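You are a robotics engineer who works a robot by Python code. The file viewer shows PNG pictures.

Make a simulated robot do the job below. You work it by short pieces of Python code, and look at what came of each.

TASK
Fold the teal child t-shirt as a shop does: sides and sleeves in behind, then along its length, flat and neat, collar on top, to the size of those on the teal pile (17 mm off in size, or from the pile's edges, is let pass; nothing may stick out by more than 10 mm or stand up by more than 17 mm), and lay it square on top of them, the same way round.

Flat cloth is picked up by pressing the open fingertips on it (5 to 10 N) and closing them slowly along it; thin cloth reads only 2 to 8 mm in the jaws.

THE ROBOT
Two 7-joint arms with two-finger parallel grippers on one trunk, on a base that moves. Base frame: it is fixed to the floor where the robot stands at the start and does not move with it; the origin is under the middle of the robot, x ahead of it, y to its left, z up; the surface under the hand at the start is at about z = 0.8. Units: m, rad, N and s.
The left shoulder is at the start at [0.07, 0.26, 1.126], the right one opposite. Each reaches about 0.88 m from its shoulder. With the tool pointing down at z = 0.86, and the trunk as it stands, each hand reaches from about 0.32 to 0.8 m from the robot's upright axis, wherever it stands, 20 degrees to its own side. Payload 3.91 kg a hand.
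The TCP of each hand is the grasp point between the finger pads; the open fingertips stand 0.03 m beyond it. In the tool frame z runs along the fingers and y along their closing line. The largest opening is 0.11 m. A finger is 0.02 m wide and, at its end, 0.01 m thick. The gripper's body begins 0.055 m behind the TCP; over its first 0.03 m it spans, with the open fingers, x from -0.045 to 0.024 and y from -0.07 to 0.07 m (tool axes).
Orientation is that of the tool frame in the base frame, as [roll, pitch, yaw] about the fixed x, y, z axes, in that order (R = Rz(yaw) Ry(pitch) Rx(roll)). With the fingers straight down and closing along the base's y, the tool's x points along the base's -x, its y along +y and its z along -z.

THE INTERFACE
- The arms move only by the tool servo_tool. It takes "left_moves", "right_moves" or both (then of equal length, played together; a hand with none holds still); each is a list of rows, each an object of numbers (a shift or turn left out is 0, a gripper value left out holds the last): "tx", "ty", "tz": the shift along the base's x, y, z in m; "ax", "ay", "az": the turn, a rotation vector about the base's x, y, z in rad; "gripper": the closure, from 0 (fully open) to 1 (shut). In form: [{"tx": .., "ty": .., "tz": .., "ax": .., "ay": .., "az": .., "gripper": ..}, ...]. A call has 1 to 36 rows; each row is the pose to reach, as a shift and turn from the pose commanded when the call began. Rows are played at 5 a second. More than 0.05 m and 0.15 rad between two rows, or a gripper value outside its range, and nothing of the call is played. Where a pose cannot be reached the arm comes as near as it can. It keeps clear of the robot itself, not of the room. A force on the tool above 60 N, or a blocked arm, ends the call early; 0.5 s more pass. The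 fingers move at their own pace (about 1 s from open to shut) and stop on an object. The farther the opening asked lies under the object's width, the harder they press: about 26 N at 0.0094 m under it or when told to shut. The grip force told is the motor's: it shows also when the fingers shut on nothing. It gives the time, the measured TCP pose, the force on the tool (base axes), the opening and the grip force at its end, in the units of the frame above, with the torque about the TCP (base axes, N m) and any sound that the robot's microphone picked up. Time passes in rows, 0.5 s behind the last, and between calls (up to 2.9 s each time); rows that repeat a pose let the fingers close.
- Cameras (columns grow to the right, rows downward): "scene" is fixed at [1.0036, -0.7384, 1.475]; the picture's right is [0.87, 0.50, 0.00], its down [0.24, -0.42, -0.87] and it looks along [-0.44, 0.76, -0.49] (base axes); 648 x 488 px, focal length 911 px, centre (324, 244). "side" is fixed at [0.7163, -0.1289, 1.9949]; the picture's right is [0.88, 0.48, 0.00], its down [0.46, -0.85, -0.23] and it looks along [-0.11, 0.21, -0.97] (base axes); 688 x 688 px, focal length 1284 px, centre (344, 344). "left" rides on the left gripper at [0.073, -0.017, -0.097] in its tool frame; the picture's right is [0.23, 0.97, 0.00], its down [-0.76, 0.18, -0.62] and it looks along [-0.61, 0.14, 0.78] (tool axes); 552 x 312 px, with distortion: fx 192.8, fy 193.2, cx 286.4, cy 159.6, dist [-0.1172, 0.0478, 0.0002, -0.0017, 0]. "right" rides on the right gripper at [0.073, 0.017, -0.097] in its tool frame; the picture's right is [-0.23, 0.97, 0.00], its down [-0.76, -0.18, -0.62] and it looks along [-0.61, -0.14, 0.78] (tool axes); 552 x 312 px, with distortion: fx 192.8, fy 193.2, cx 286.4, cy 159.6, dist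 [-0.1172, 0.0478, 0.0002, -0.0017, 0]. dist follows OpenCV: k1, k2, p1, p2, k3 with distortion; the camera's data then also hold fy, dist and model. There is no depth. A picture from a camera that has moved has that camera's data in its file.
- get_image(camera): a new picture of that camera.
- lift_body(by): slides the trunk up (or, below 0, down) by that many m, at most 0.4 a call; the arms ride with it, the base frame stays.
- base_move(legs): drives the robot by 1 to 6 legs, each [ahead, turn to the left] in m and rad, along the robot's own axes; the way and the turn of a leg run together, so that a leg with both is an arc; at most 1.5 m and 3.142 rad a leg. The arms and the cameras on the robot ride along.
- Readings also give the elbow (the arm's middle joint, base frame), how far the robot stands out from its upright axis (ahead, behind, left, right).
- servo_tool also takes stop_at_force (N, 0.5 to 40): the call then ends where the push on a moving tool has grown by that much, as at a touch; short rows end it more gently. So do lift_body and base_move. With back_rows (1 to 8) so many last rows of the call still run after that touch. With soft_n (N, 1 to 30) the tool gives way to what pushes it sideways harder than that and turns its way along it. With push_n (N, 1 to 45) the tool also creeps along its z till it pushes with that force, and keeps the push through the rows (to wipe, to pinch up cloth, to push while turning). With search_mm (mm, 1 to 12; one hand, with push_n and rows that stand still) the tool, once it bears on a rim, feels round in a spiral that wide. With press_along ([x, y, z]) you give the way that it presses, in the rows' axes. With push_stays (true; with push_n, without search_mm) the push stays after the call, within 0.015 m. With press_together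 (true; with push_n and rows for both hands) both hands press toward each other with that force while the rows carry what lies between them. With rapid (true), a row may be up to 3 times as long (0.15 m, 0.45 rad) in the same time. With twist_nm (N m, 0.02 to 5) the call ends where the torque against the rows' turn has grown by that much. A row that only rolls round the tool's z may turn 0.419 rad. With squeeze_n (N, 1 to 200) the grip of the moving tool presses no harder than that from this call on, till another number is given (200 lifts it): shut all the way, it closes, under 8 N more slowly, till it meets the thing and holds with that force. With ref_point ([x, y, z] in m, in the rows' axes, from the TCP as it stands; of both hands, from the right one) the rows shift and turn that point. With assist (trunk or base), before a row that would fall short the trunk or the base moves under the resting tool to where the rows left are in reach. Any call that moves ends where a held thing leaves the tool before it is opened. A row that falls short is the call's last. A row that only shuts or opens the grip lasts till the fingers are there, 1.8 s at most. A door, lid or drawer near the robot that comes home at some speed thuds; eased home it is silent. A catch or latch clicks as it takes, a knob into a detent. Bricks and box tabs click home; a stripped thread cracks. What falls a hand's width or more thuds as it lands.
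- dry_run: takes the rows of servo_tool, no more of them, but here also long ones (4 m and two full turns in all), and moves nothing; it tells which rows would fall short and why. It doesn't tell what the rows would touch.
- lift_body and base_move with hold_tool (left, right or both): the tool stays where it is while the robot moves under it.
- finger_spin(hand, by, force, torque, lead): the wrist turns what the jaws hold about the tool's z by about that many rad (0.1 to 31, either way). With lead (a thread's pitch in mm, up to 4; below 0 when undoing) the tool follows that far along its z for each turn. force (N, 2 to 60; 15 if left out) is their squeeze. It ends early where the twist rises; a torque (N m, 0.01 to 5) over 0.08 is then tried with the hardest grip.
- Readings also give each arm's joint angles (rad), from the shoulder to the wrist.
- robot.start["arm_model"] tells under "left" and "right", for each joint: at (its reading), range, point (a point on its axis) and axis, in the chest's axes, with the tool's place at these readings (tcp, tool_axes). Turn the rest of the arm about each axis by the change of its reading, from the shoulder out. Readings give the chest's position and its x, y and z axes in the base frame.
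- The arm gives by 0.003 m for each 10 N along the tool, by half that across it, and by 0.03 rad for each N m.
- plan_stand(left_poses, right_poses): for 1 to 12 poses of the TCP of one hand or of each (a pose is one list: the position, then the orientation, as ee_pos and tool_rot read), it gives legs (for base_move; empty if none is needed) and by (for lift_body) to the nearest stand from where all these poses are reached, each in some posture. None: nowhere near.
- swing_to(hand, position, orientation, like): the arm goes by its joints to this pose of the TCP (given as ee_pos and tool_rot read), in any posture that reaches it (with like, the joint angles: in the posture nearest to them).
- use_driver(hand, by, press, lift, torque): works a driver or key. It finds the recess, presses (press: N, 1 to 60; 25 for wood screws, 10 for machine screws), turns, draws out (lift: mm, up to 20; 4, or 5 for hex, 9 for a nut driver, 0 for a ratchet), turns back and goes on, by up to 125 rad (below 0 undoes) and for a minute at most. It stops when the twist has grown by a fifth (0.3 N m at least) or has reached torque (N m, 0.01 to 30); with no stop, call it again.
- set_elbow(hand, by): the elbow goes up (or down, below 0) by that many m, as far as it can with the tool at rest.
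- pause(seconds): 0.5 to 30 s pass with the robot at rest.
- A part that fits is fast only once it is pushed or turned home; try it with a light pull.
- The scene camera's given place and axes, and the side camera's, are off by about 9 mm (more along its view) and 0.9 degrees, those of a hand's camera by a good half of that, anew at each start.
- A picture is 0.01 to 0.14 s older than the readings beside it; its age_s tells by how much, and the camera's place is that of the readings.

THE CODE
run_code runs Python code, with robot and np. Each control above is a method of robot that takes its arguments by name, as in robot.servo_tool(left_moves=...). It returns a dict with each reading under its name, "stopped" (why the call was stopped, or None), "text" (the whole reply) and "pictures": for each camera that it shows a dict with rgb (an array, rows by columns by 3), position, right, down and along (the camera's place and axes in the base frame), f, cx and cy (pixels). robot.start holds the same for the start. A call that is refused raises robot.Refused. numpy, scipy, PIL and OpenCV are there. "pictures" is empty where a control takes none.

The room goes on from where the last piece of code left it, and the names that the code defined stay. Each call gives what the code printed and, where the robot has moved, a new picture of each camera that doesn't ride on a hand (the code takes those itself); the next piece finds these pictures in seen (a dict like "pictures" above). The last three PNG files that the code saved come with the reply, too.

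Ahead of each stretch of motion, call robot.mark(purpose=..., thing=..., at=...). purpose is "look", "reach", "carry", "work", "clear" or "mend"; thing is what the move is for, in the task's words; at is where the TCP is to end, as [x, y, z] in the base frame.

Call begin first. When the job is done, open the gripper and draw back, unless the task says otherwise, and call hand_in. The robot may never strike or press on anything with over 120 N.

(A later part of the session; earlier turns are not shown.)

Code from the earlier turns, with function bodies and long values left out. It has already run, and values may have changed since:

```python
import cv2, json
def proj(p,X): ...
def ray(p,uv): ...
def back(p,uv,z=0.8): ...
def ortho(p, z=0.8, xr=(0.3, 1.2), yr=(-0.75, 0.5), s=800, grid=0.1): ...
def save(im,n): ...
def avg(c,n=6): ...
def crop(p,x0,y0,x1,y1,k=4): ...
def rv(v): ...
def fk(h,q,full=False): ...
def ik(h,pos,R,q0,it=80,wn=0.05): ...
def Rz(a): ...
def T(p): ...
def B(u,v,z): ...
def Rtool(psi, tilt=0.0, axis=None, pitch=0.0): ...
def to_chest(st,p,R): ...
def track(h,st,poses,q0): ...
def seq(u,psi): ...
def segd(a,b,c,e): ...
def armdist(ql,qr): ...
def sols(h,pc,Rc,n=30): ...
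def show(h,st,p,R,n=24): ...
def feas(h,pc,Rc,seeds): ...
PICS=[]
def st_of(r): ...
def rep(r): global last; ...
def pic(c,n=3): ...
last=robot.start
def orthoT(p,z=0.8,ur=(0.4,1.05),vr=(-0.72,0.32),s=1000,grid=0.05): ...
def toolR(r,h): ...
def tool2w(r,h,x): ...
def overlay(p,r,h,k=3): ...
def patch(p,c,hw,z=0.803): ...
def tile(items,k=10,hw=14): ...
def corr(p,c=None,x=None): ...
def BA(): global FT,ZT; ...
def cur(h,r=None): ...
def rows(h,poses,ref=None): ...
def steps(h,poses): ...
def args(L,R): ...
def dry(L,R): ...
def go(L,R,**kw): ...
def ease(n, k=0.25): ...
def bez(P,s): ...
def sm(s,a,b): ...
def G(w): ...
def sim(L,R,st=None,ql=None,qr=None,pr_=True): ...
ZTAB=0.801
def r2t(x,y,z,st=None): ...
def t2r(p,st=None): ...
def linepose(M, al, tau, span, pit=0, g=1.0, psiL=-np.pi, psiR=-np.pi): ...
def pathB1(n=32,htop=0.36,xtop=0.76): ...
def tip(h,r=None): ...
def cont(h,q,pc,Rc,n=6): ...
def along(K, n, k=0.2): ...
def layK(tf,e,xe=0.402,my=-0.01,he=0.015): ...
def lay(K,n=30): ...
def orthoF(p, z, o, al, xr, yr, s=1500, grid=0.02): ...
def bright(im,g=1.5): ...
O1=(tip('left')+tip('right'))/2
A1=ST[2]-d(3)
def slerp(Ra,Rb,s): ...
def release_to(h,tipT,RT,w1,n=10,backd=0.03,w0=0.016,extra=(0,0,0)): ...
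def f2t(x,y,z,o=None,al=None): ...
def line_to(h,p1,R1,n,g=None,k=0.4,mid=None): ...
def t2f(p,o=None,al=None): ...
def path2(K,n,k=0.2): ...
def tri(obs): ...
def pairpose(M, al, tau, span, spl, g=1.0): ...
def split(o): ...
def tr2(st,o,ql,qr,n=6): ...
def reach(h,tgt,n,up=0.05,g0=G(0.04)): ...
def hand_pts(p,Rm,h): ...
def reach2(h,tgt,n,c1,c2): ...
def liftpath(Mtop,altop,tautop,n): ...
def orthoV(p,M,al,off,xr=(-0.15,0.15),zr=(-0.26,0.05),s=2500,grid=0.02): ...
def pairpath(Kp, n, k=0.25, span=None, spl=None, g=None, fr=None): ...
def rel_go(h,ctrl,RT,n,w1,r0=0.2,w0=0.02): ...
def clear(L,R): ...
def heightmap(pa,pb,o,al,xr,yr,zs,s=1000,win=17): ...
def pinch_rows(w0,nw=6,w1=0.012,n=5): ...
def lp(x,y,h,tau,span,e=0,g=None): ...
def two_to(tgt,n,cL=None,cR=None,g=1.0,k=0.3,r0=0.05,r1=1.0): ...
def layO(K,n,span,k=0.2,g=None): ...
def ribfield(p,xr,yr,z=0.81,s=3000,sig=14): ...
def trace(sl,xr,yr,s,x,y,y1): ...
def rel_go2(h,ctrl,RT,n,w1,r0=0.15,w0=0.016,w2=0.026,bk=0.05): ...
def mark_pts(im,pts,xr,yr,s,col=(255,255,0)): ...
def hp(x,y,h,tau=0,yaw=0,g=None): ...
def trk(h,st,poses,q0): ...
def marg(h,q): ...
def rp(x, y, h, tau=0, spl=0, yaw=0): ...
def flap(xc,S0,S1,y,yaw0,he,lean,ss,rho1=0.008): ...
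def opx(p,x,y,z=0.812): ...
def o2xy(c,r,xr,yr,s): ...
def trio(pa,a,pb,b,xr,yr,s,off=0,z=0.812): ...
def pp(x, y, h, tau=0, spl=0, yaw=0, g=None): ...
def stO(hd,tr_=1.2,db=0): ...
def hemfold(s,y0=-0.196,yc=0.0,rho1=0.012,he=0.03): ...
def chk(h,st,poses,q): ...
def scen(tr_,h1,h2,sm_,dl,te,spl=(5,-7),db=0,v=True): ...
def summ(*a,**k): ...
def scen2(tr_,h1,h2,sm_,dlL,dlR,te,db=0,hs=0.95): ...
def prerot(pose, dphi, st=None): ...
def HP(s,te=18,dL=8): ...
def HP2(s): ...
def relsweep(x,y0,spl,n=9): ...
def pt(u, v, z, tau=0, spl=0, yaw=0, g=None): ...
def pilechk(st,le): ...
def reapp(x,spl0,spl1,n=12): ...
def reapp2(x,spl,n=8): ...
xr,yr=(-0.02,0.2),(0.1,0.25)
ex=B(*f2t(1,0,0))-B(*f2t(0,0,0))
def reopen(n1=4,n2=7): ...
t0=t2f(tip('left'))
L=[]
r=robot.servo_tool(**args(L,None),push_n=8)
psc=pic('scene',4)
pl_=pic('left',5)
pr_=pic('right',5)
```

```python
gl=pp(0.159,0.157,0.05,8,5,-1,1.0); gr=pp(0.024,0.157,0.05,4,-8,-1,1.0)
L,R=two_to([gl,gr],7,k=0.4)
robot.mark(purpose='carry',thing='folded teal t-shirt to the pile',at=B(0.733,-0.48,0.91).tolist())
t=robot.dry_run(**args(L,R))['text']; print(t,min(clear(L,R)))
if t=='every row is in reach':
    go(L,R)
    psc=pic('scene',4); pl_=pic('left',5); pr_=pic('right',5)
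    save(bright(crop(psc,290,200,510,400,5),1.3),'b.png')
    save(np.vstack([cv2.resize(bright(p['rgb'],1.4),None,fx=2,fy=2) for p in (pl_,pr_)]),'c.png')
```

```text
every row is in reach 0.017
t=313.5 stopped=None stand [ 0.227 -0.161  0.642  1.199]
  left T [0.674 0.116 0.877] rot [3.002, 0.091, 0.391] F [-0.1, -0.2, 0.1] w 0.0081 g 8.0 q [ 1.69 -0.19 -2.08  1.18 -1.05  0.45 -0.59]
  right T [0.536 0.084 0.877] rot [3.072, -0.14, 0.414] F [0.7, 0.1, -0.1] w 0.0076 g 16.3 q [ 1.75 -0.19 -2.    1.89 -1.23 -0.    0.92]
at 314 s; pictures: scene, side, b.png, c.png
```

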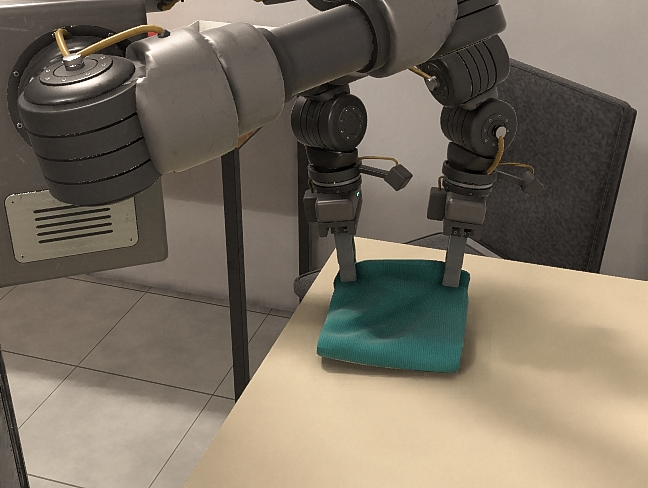

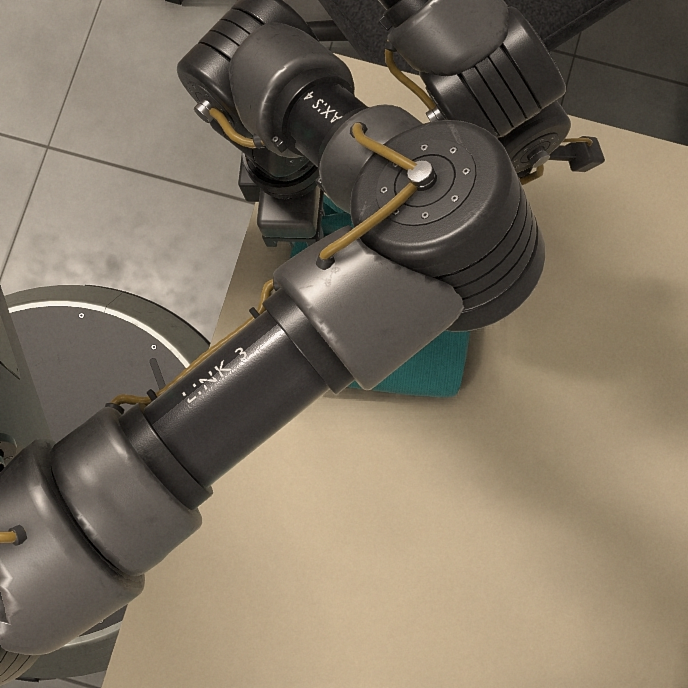

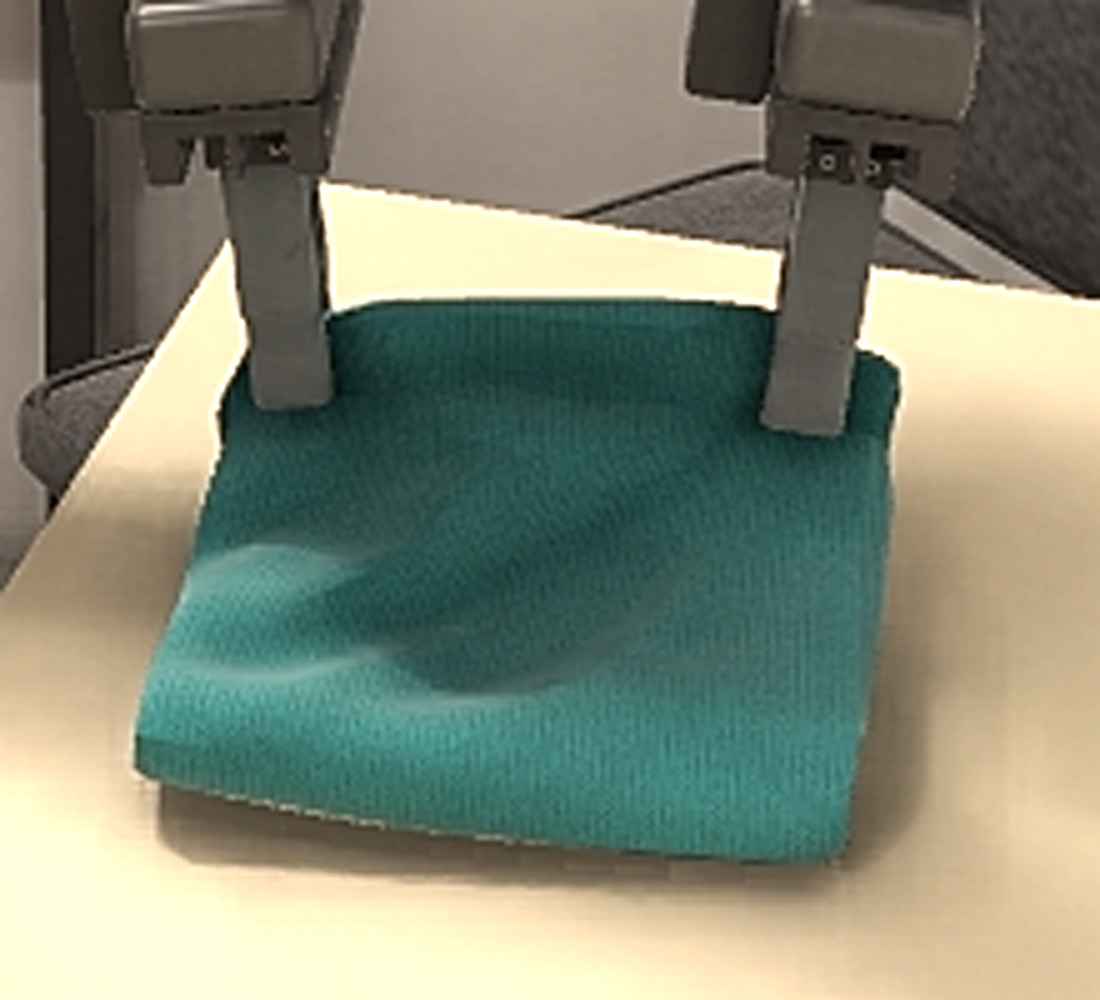

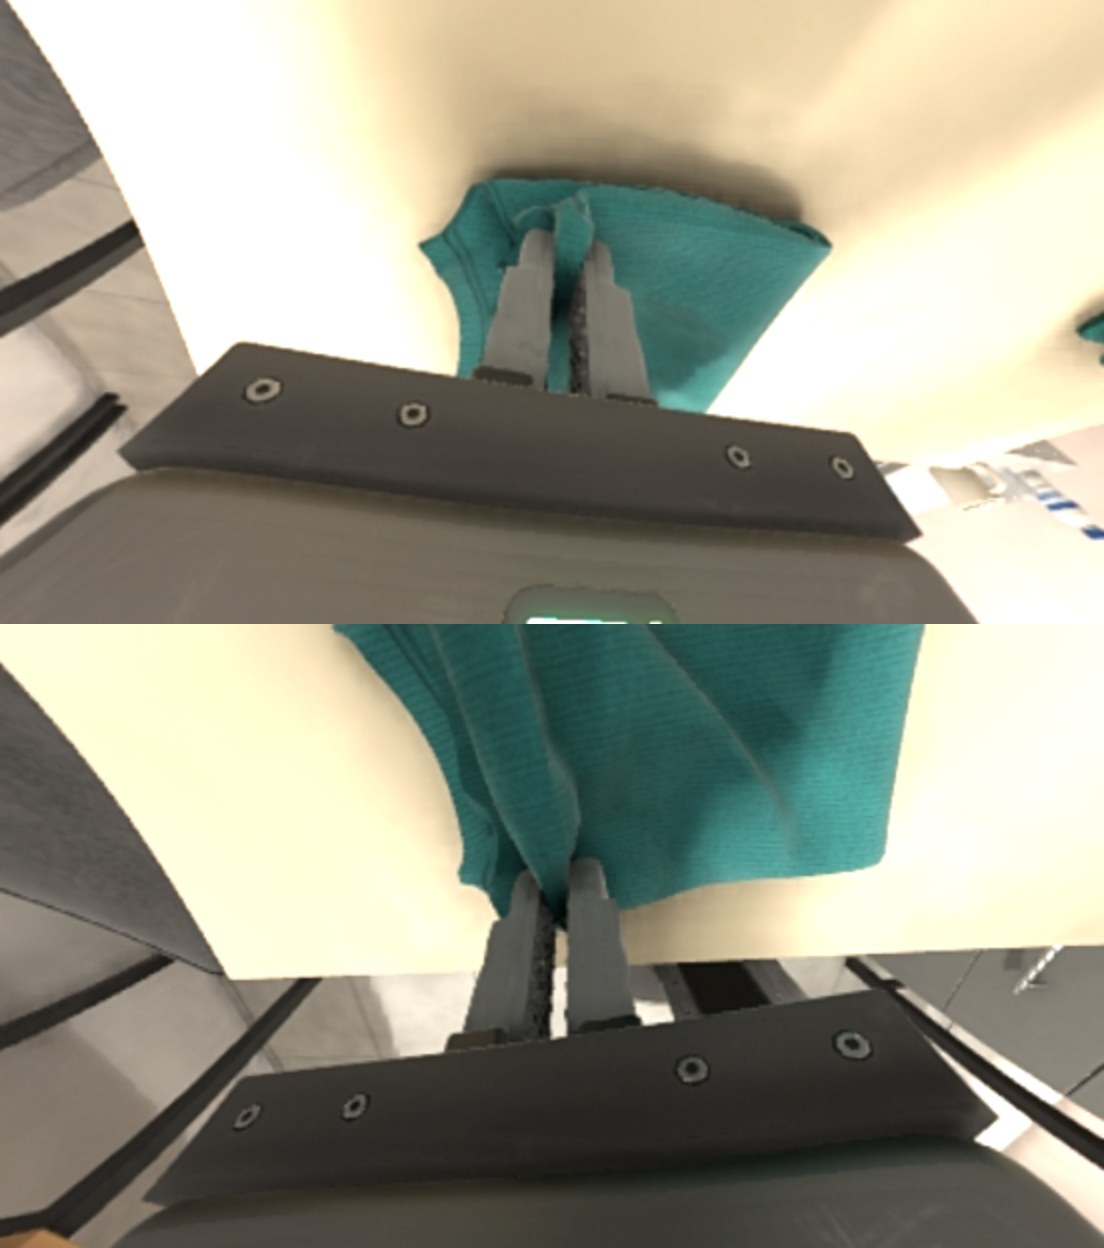

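```python
for P_ in [(0.04,0.205,0.806),(0.04,0.2,0.84),(0.015,0.19,0.81),(0.135,0.215,0.806)]:
    print(P_,proj(corr(pr_),B(*f2t(*P_))),proj(corr(pl_),B(*f2t(*P_))))
X,e=tri([(pl_,np.array([[209.5,122.]])),(pr_,np.array([[166,2.]]))]); print(t2f(X),e)
xr,yr=(-0.02,0.2),(0.1,0.25)
save(np.hstack([bright(orthoF(p,z,O1,A1,xr,yr,s=4000,grid=0.01),1.9) for p,z in ((pl_,0.807),(pr_,0.807))]),'a.png')
save(np.hstack([bright(crop(pl_,195,80,320,195,5),1.9),bright(crop(pr_,195,55,320,170,5),1.9)]),'b.png')
```

```text
(0.04, 0.205, 0.806) [226.527 112.044] [224.765 183.096]
(0.04, 0.2, 0.84) [221.99  122.915] [226.311 206.192]
(0.015, 0.19, 0.81) [249.953 134.076] [236.057 197.107]
(0.135, 0.215, 0.806) [164.827  -8.62 ] [212.552 119.84 ]
[0.13  0.219 0.803] [array([[-0.,  0.]]), array([[ 0.1, -0. ]])]
at 314 s; pictures: a.png, b.png
```

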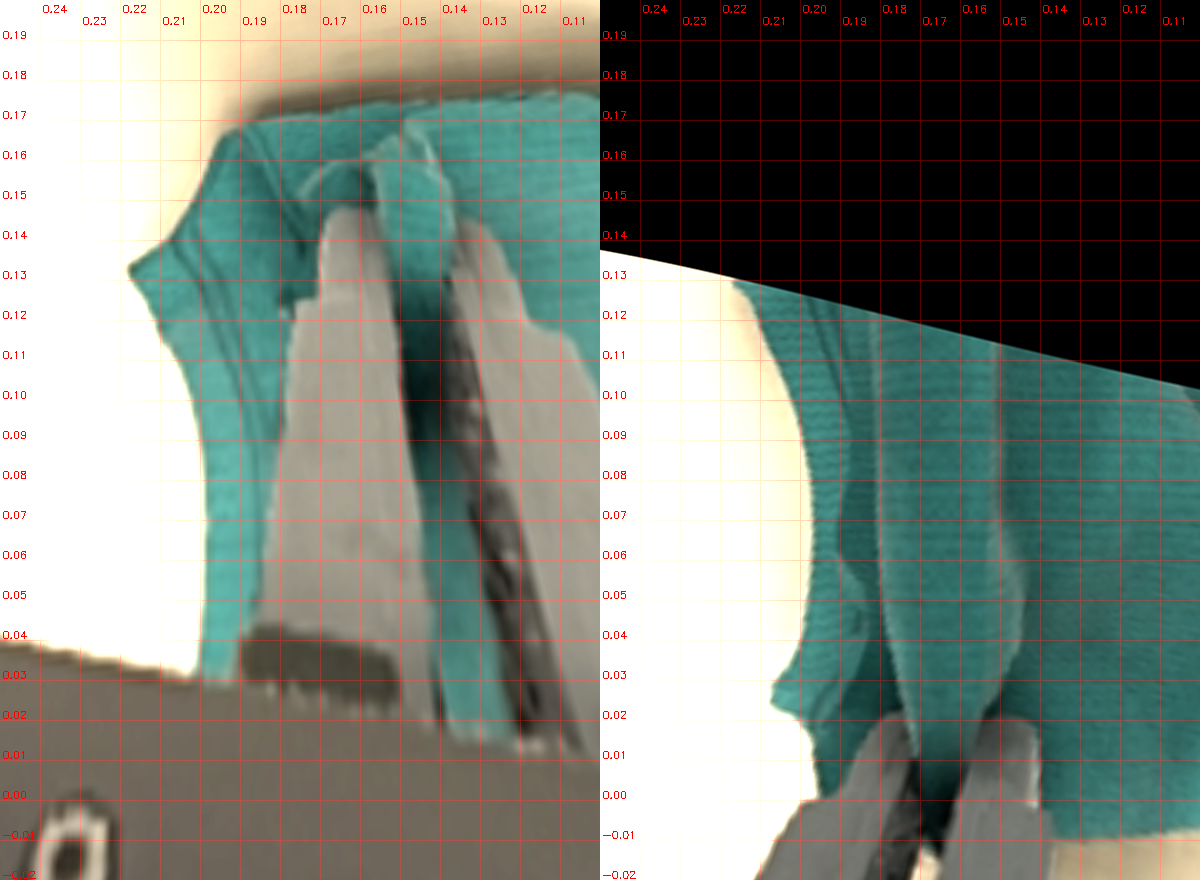

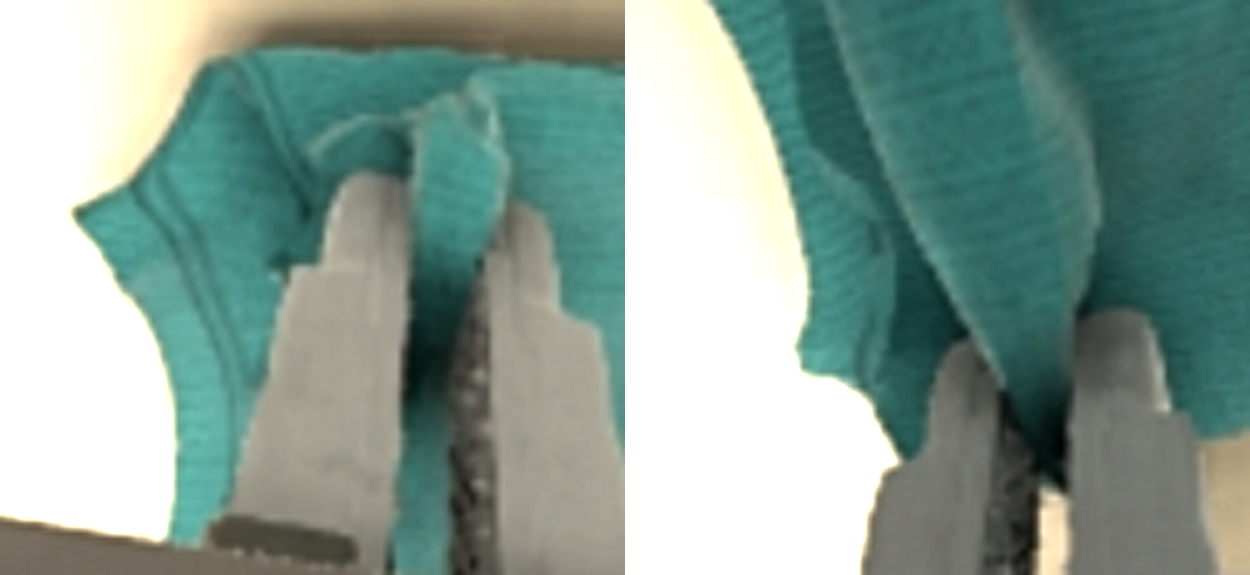

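```python
n1,n2=7,7
L=[];R=[]
for s in ease(n1,0.4):
    L.append(pp(0.158,0.157-0.018*s,0.05-0.029*s,8-2*s,5,-1,1.0)); R.append(pp(0.024,0.157+0.004*s,0.05-0.039*s,4,-8,-1,1.0))
for s in ease(n2,0.3):
    w=0.008+0.050*s; L.append(pp(0.158,0.135-0.007*s+w/2,0.021-0.003*s,6-0.7*s,5,-1,G(w))); R.append(pp(0.024,0.161,0.011-0.002*s,4,-8,-1,1.0))
t=robot.dry_run(**args(L,R))['text']; print(t,min(clear(L,R)))
if t=='every row is in reach':
    robot.mark(purpose='mend',thing='teal t-shirt: far shoulder slipped out, pinch the far corner anew',at=B(*L[-1][0]).tolist())
    go(L,R)
    psc=pic('scene',4); pl_=pic('left',5); pr_=pic('right',5)
    save(np.hstack([bright(orthoF(p,z,O1,A1,xr,yr,s=4000,grid=0.01),1.9) for p,z in ((pl_,0.808),(pr_,0.807))]),'a.png')
    save(bright(crop(psc,290,200,510,400,5),1.3),'b.png')
    save(cv2.resize(bright(pl_['rgb'],1.5),None,fx=2,fy=2),'c.png'); tq0=np.dot(last['left_torque'],ex); F0=last['left_ft_force'][2]; print(t2f(tip('left')),tq0,F0)
```

```text
every row is in reach 0.015
t=316.8 stopped=None stand [ 0.227 -0.161  0.642  1.199]
  left T [0.672 0.114 0.849] rot [3.053, 0.08, 0.394] F [0.5, -0.3, 0.8] w 0.0585 g 0.0 q [ 1.64 -0.23 -2.12  1.15 -1.04  0.4  -0.59]
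  right T [0.534 0.089 0.84 ] rot [3.072, -0.14, 0.414] F [0.1, -0.6, 2.3] w 0.0076 g 16.4 q [ 1.67 -0.22 -2.06  1.81 -1.21 -0.06  0.89]
[0.158 0.157 0.819] 0.04689640242152675 0.8
at 317 s; pictures: scene, side, a.png, b.png, c.png
```

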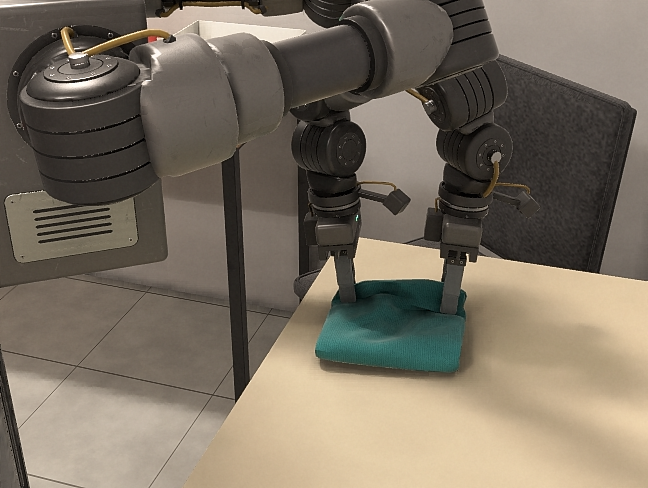

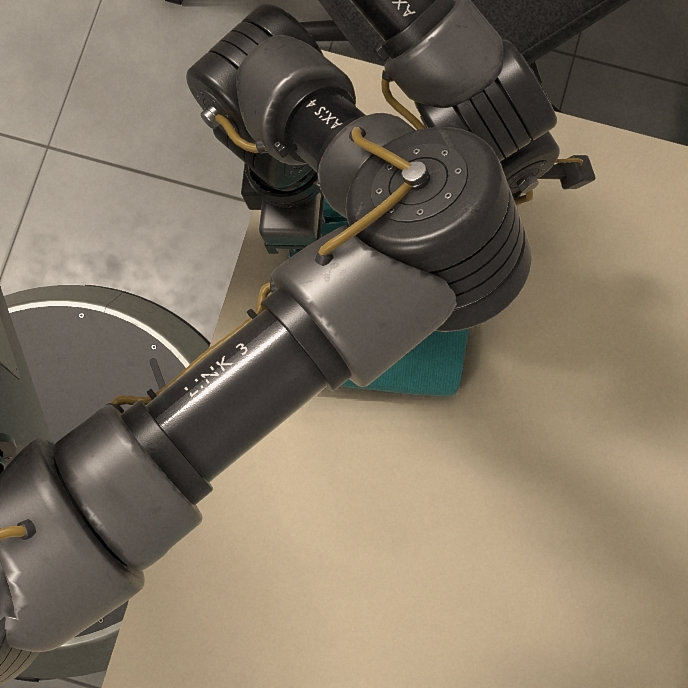

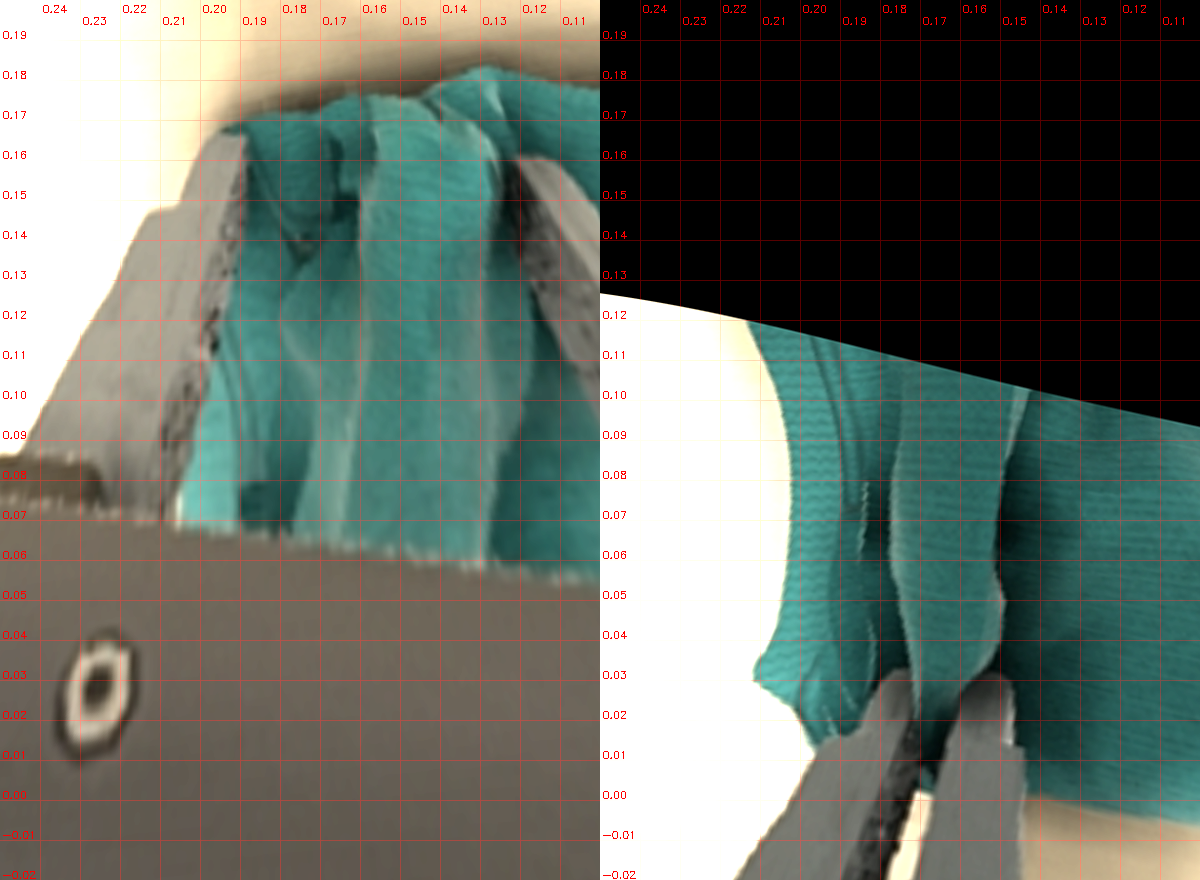

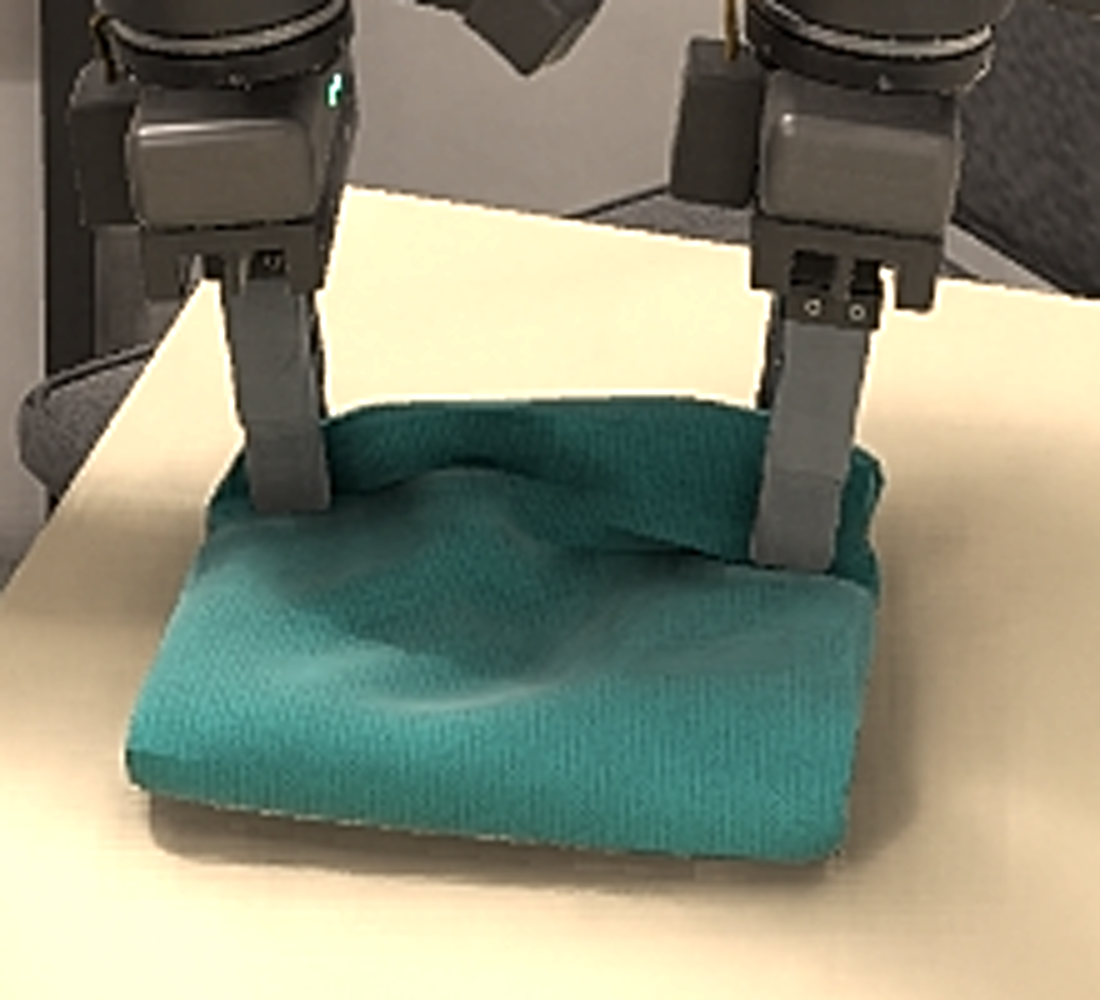

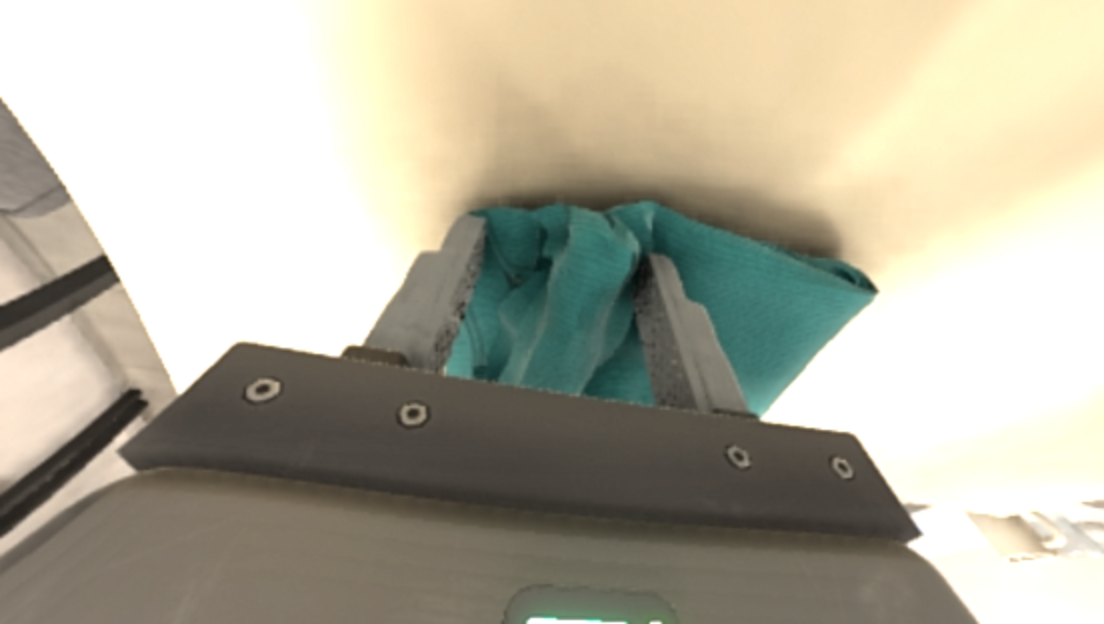

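```python
R=[]
for s in ease(6,0.3):
    w=0.008+0.027*s; R.append(pp(0.0235,0.157-0.002*s+w/2,0.009+0.008*sm(s,0,0.4),4+1*s,-8,-1,G(w)))
t=robot.dry_run(**args(None,R))['text']; print(t)
robot.mark(purpose='mend',thing='teal t-shirt: pinch both corners deeper to take the shoulders',at=B(*R[-1][0]).tolist())
go(None,R)
psc=pic('scene',4); pl_=pic('left',5); pr_=pic('right',5)
save(np.hstack([bright(orthoF(p,z,O1,A1,xr,yr,s=4000,grid=0.01),1.9) for p,z in ((pl_,0.808),(pr_,0.808))]),'a.png')
save(cv2.resize(bright(pr_['rgb'],1.7),None,fx=2,fy=2),'c.png')
TQ0={h:(np.dot(last[h+'_torque'],ex),last[h+'_ft_force'][2]) for h in ('left','right')}; print(TQ0,t2f(tip('right')))
```

```text
every row is in reach
t=318.3 stopped=None stand [ 0.227 -0.161  0.642  1.199]
  left T [0.673 0.114 0.849] rot [3.053, 0.08, 0.394] F [0.5, -0.2, 0.7] w 0.0585 g 0.3 q [ 1.64 -0.23 -2.12  1.15 -1.04  0.4  -0.59]
  right T [0.532 0.1   0.846] rot [3.054, -0.133, 0.417] F [0.3, -0.1, -0.3] w 0.0353 g 0.1 q [ 1.68 -0.24 -2.04  1.76 -1.22 -0.01  0.86]
{'left': (np.float64(0.04689640242152675), 0.7), 'right': (np.float64(0.004092574816110168), -0.3)} [0.024 0.172 0.817]
at 318 s; pictures: scene, side, a.png, c.png
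```

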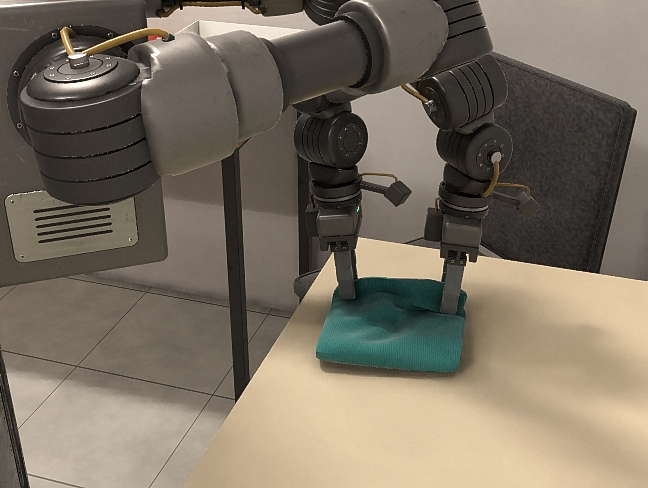

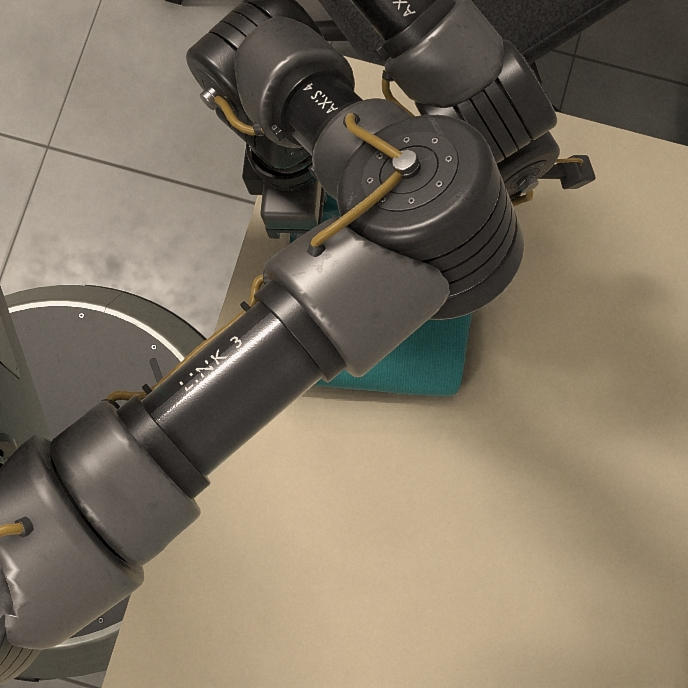

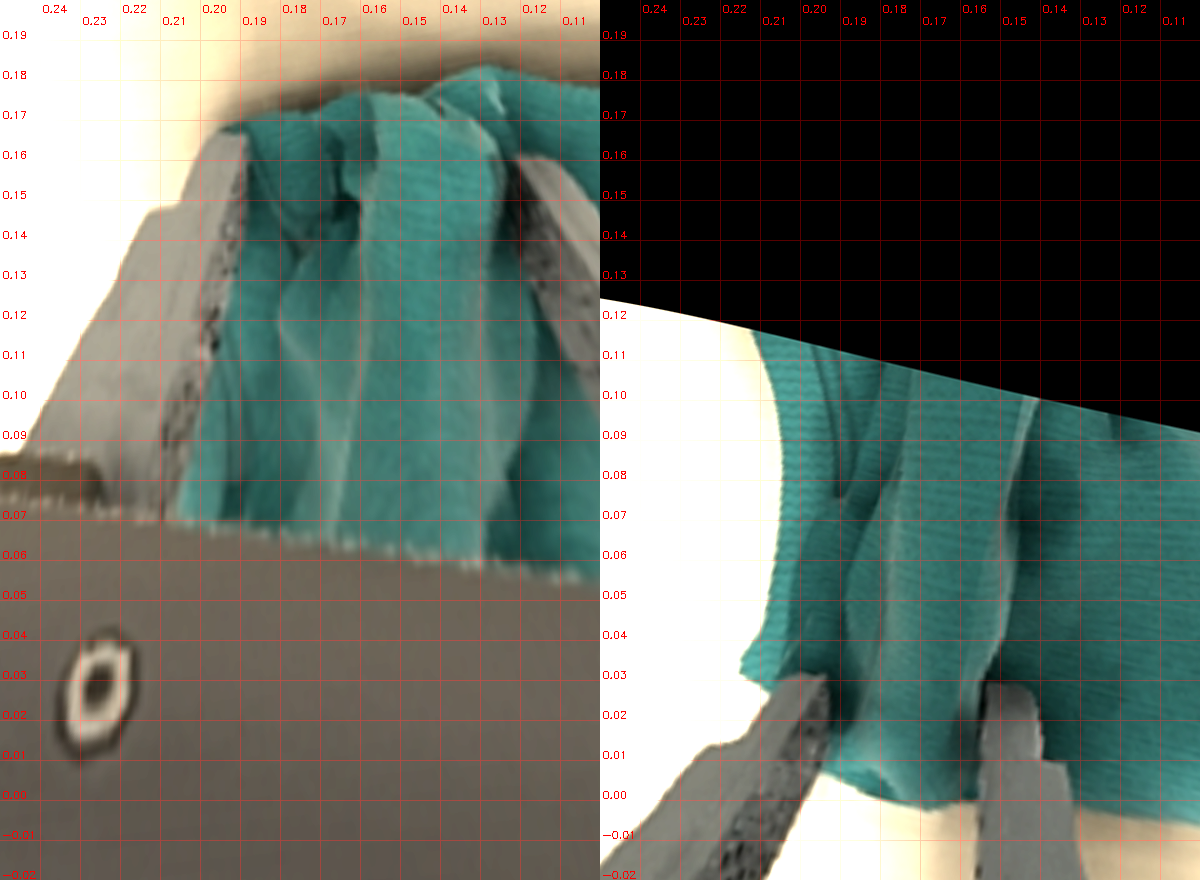

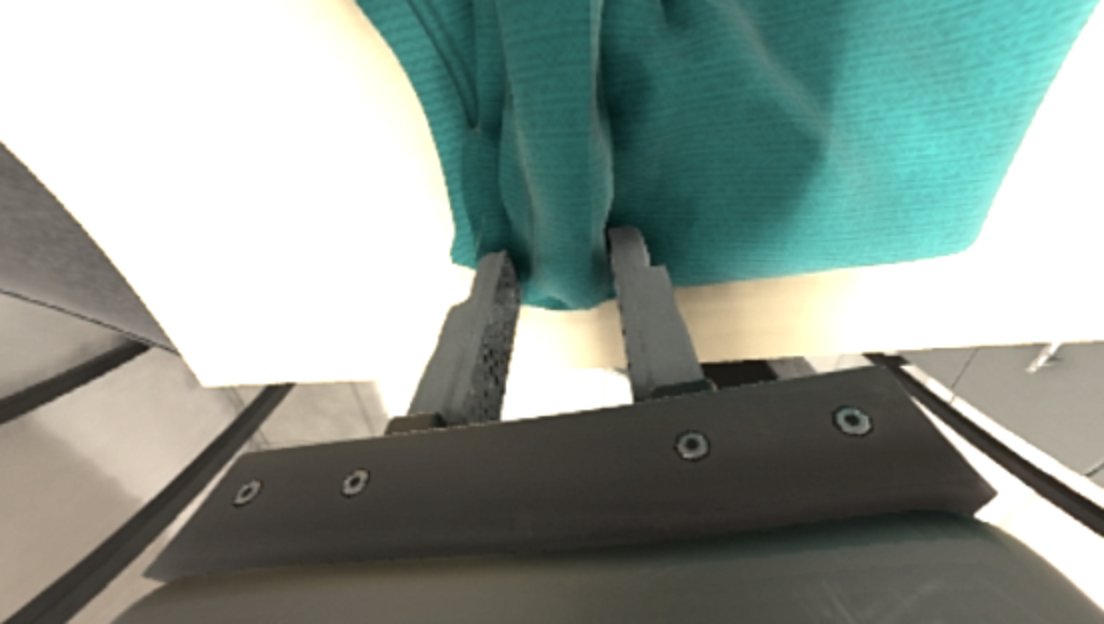

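```python
ps=pic('side',4)
xr2,yr2=(-0.04,0.21),(-0.03,0.23)
old=[p for p in PICS if p['cam']=='scene' and abs(p['state']['clock']-288.6)<0.1][0]
oldr=[p for p in PICS if p['cam']=='right' and abs(p['state']['clock']-288.6)<0.1][0]
save(np.vstack([np.hstack([bright(orthoF(p,0.815,O1,A1,xr2,yr2,s=2300,grid=0.02),1.6) for p in pp_]) for pp_ in ((old,psc),(oldr,pr_))]),'a.png')
X,e=tri([(psc,np.array([[317,357.]])),(pr_,np.array([[486,125.]]))]); print(t2f(X),e)
X,e=tri([(old,np.array([[324,368.]])),(oldr,np.array([[496,105.]]))]); print(t2f(X),e)
save(bright(crop(psc,290,240,510,400,5),1.3),'b.png')
```

```text
[-0.008  0.01   0.82 ] [array([[-2. , -1.1]]), array([[ 0.3, -3.6]])]
[ 0.004 -0.007  0.815] [array([[-0.8, -0.4]]), array([[ 0.3, -1.5]])]
at 318 s; pictures: a.png, b.png
```

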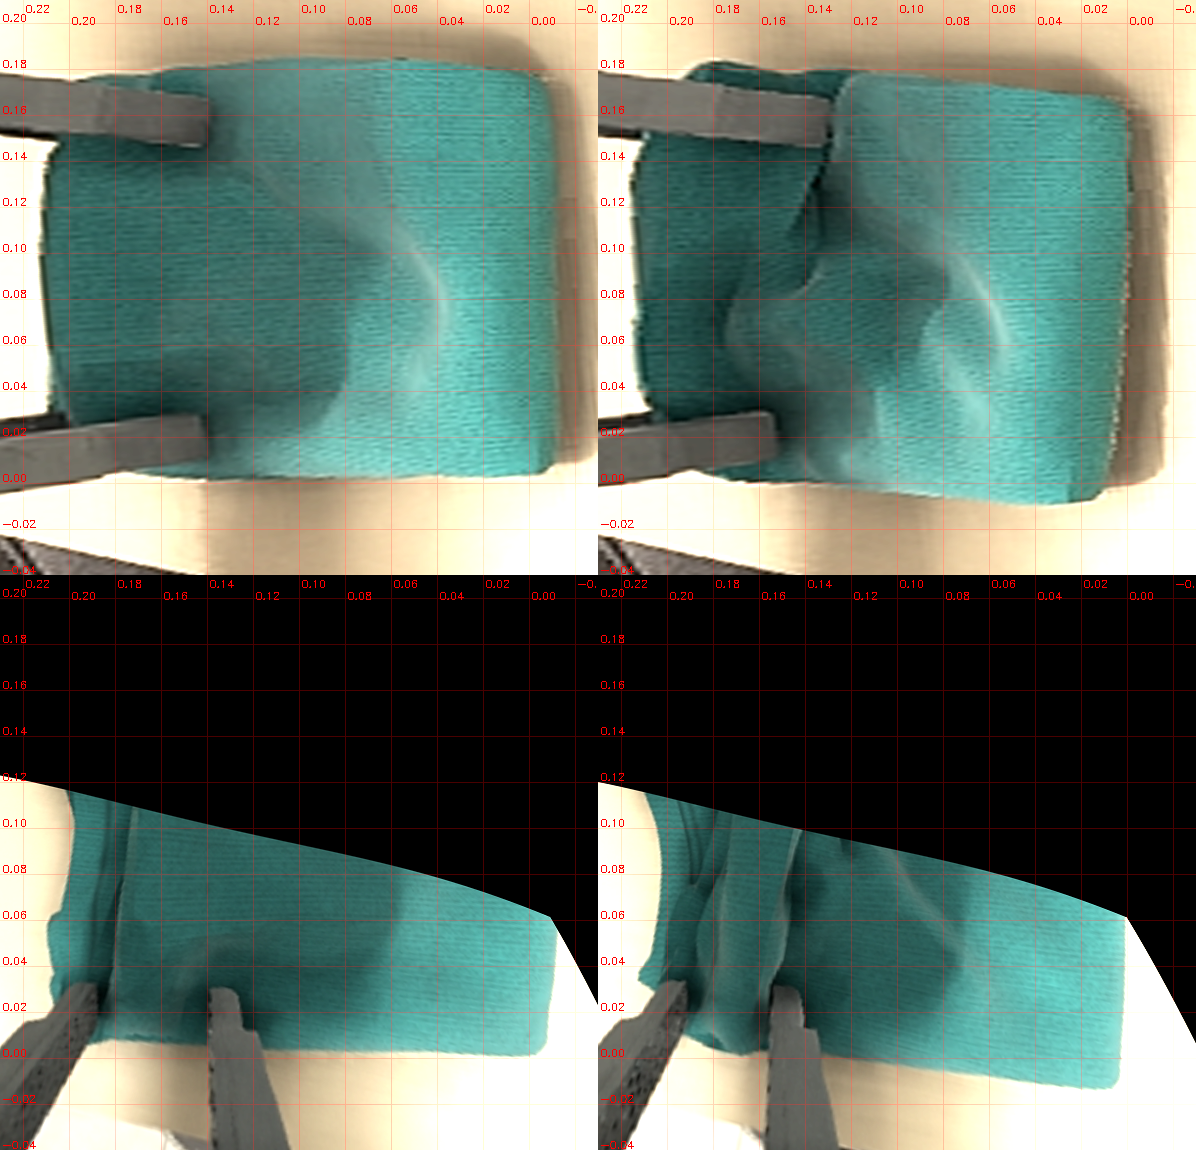

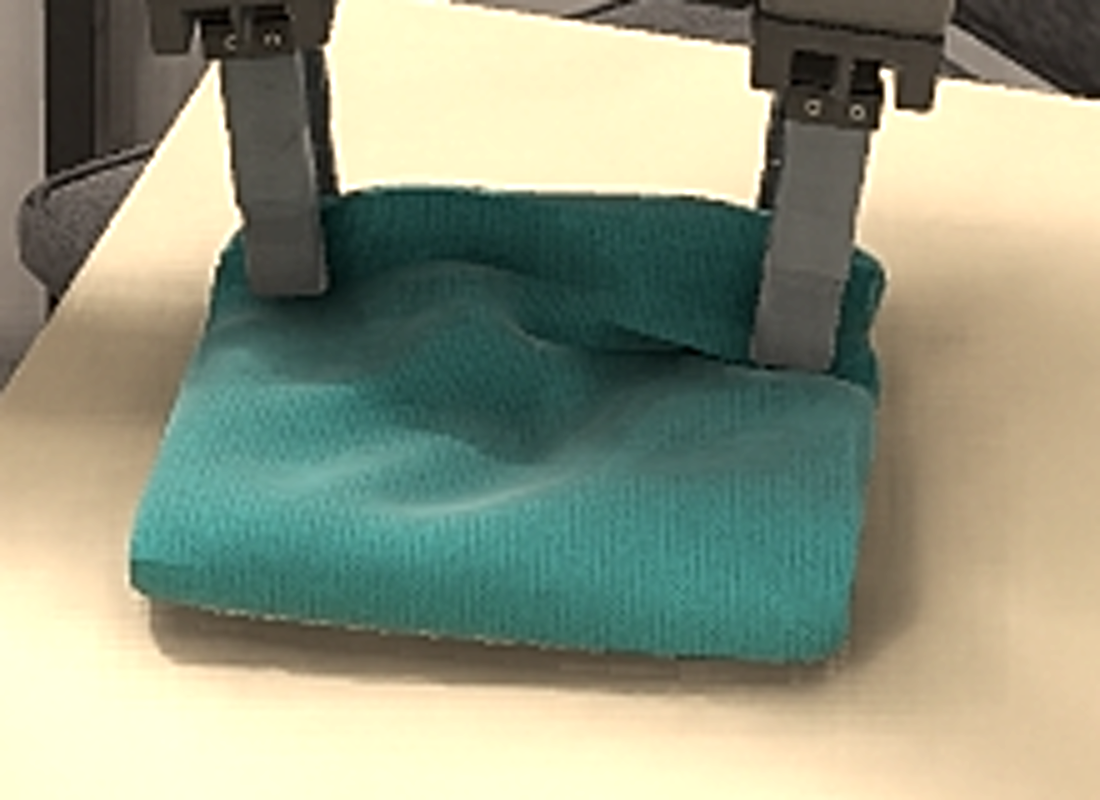

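```python
R=[]
for w,h in ((0.028,0.019),(0.02,0.021),(0.012,0.021),(0.004,0.021)): R.append(pp(0.0235,0.155+max(w,0.008)/2,h,3,-8,-1,G(w)))
for s in ease(4,0.4): R.append(pp(0.0235,0.159-0.020*s,0.021,3,-8,-1,G(0.004)))
for s in ease(7,0.3):
    w=0.008+0.046*s; R.append(pp(0.0235,0.135-0.002*s+w/2,0.021-0.003*s,3+1*s,-8,-1,G(w)))
t=robot.dry_run(**args(None,R))['text']; print(t,min(clear([cur('left')+(None,)]*len(R),R)))
if t=='every row is in reach':
    go(None,R)
    psc=pic('scene',4); pl_=pic('left',5); pr_=pic('right',5)
    save(np.hstack([bright(orthoF(p,z,O1,A1,xr,yr,s=4000,grid=0.01),1.9) for p,z in ((pl_,0.808),(pr_,0.808))]),'a.png')
    save(bright(crop(psc,290,240,510,400,5),1.3),'b.png')
    save(cv2.resize(bright(pr_['rgb'],1.7),None,fx=2,fy=2),'c.png')
    TQ0={h:(np.dot(last[h+'_torque'],ex),last[h+'_ft_force'][2]) for h in ('left','right')}; print(TQ0,t2f(tip('right')))
```

```text
every row is in reach 0.016
t=321.5 stopped=None stand [ 0.227 -0.161  0.642  1.2  ]
  left T [0.673 0.114 0.849] rot [3.053, 0.08, 0.394] F [0.1, -0.1, 0.6] w 0.0585 g 0.1 q [ 1.64 -0.23 -2.12  1.15 -1.04  0.4  -0.59]
  right T [0.534 0.088 0.849] rot [3.07, -0.138, 0.415] F [0.1, -0.1, -0.2] w 0.0535 g 0.0 q [ 1.69 -0.21 -2.05  1.83 -1.21 -0.04  0.9 ]
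{'left': (np.float64(0.0022144953717952785), 0.6), 'right': (np.float64(0.009124189354377782), -0.2)} [0.024 0.16  0.819]
at 322 s; pictures: scene, side, a.png, b.png, c.png
```

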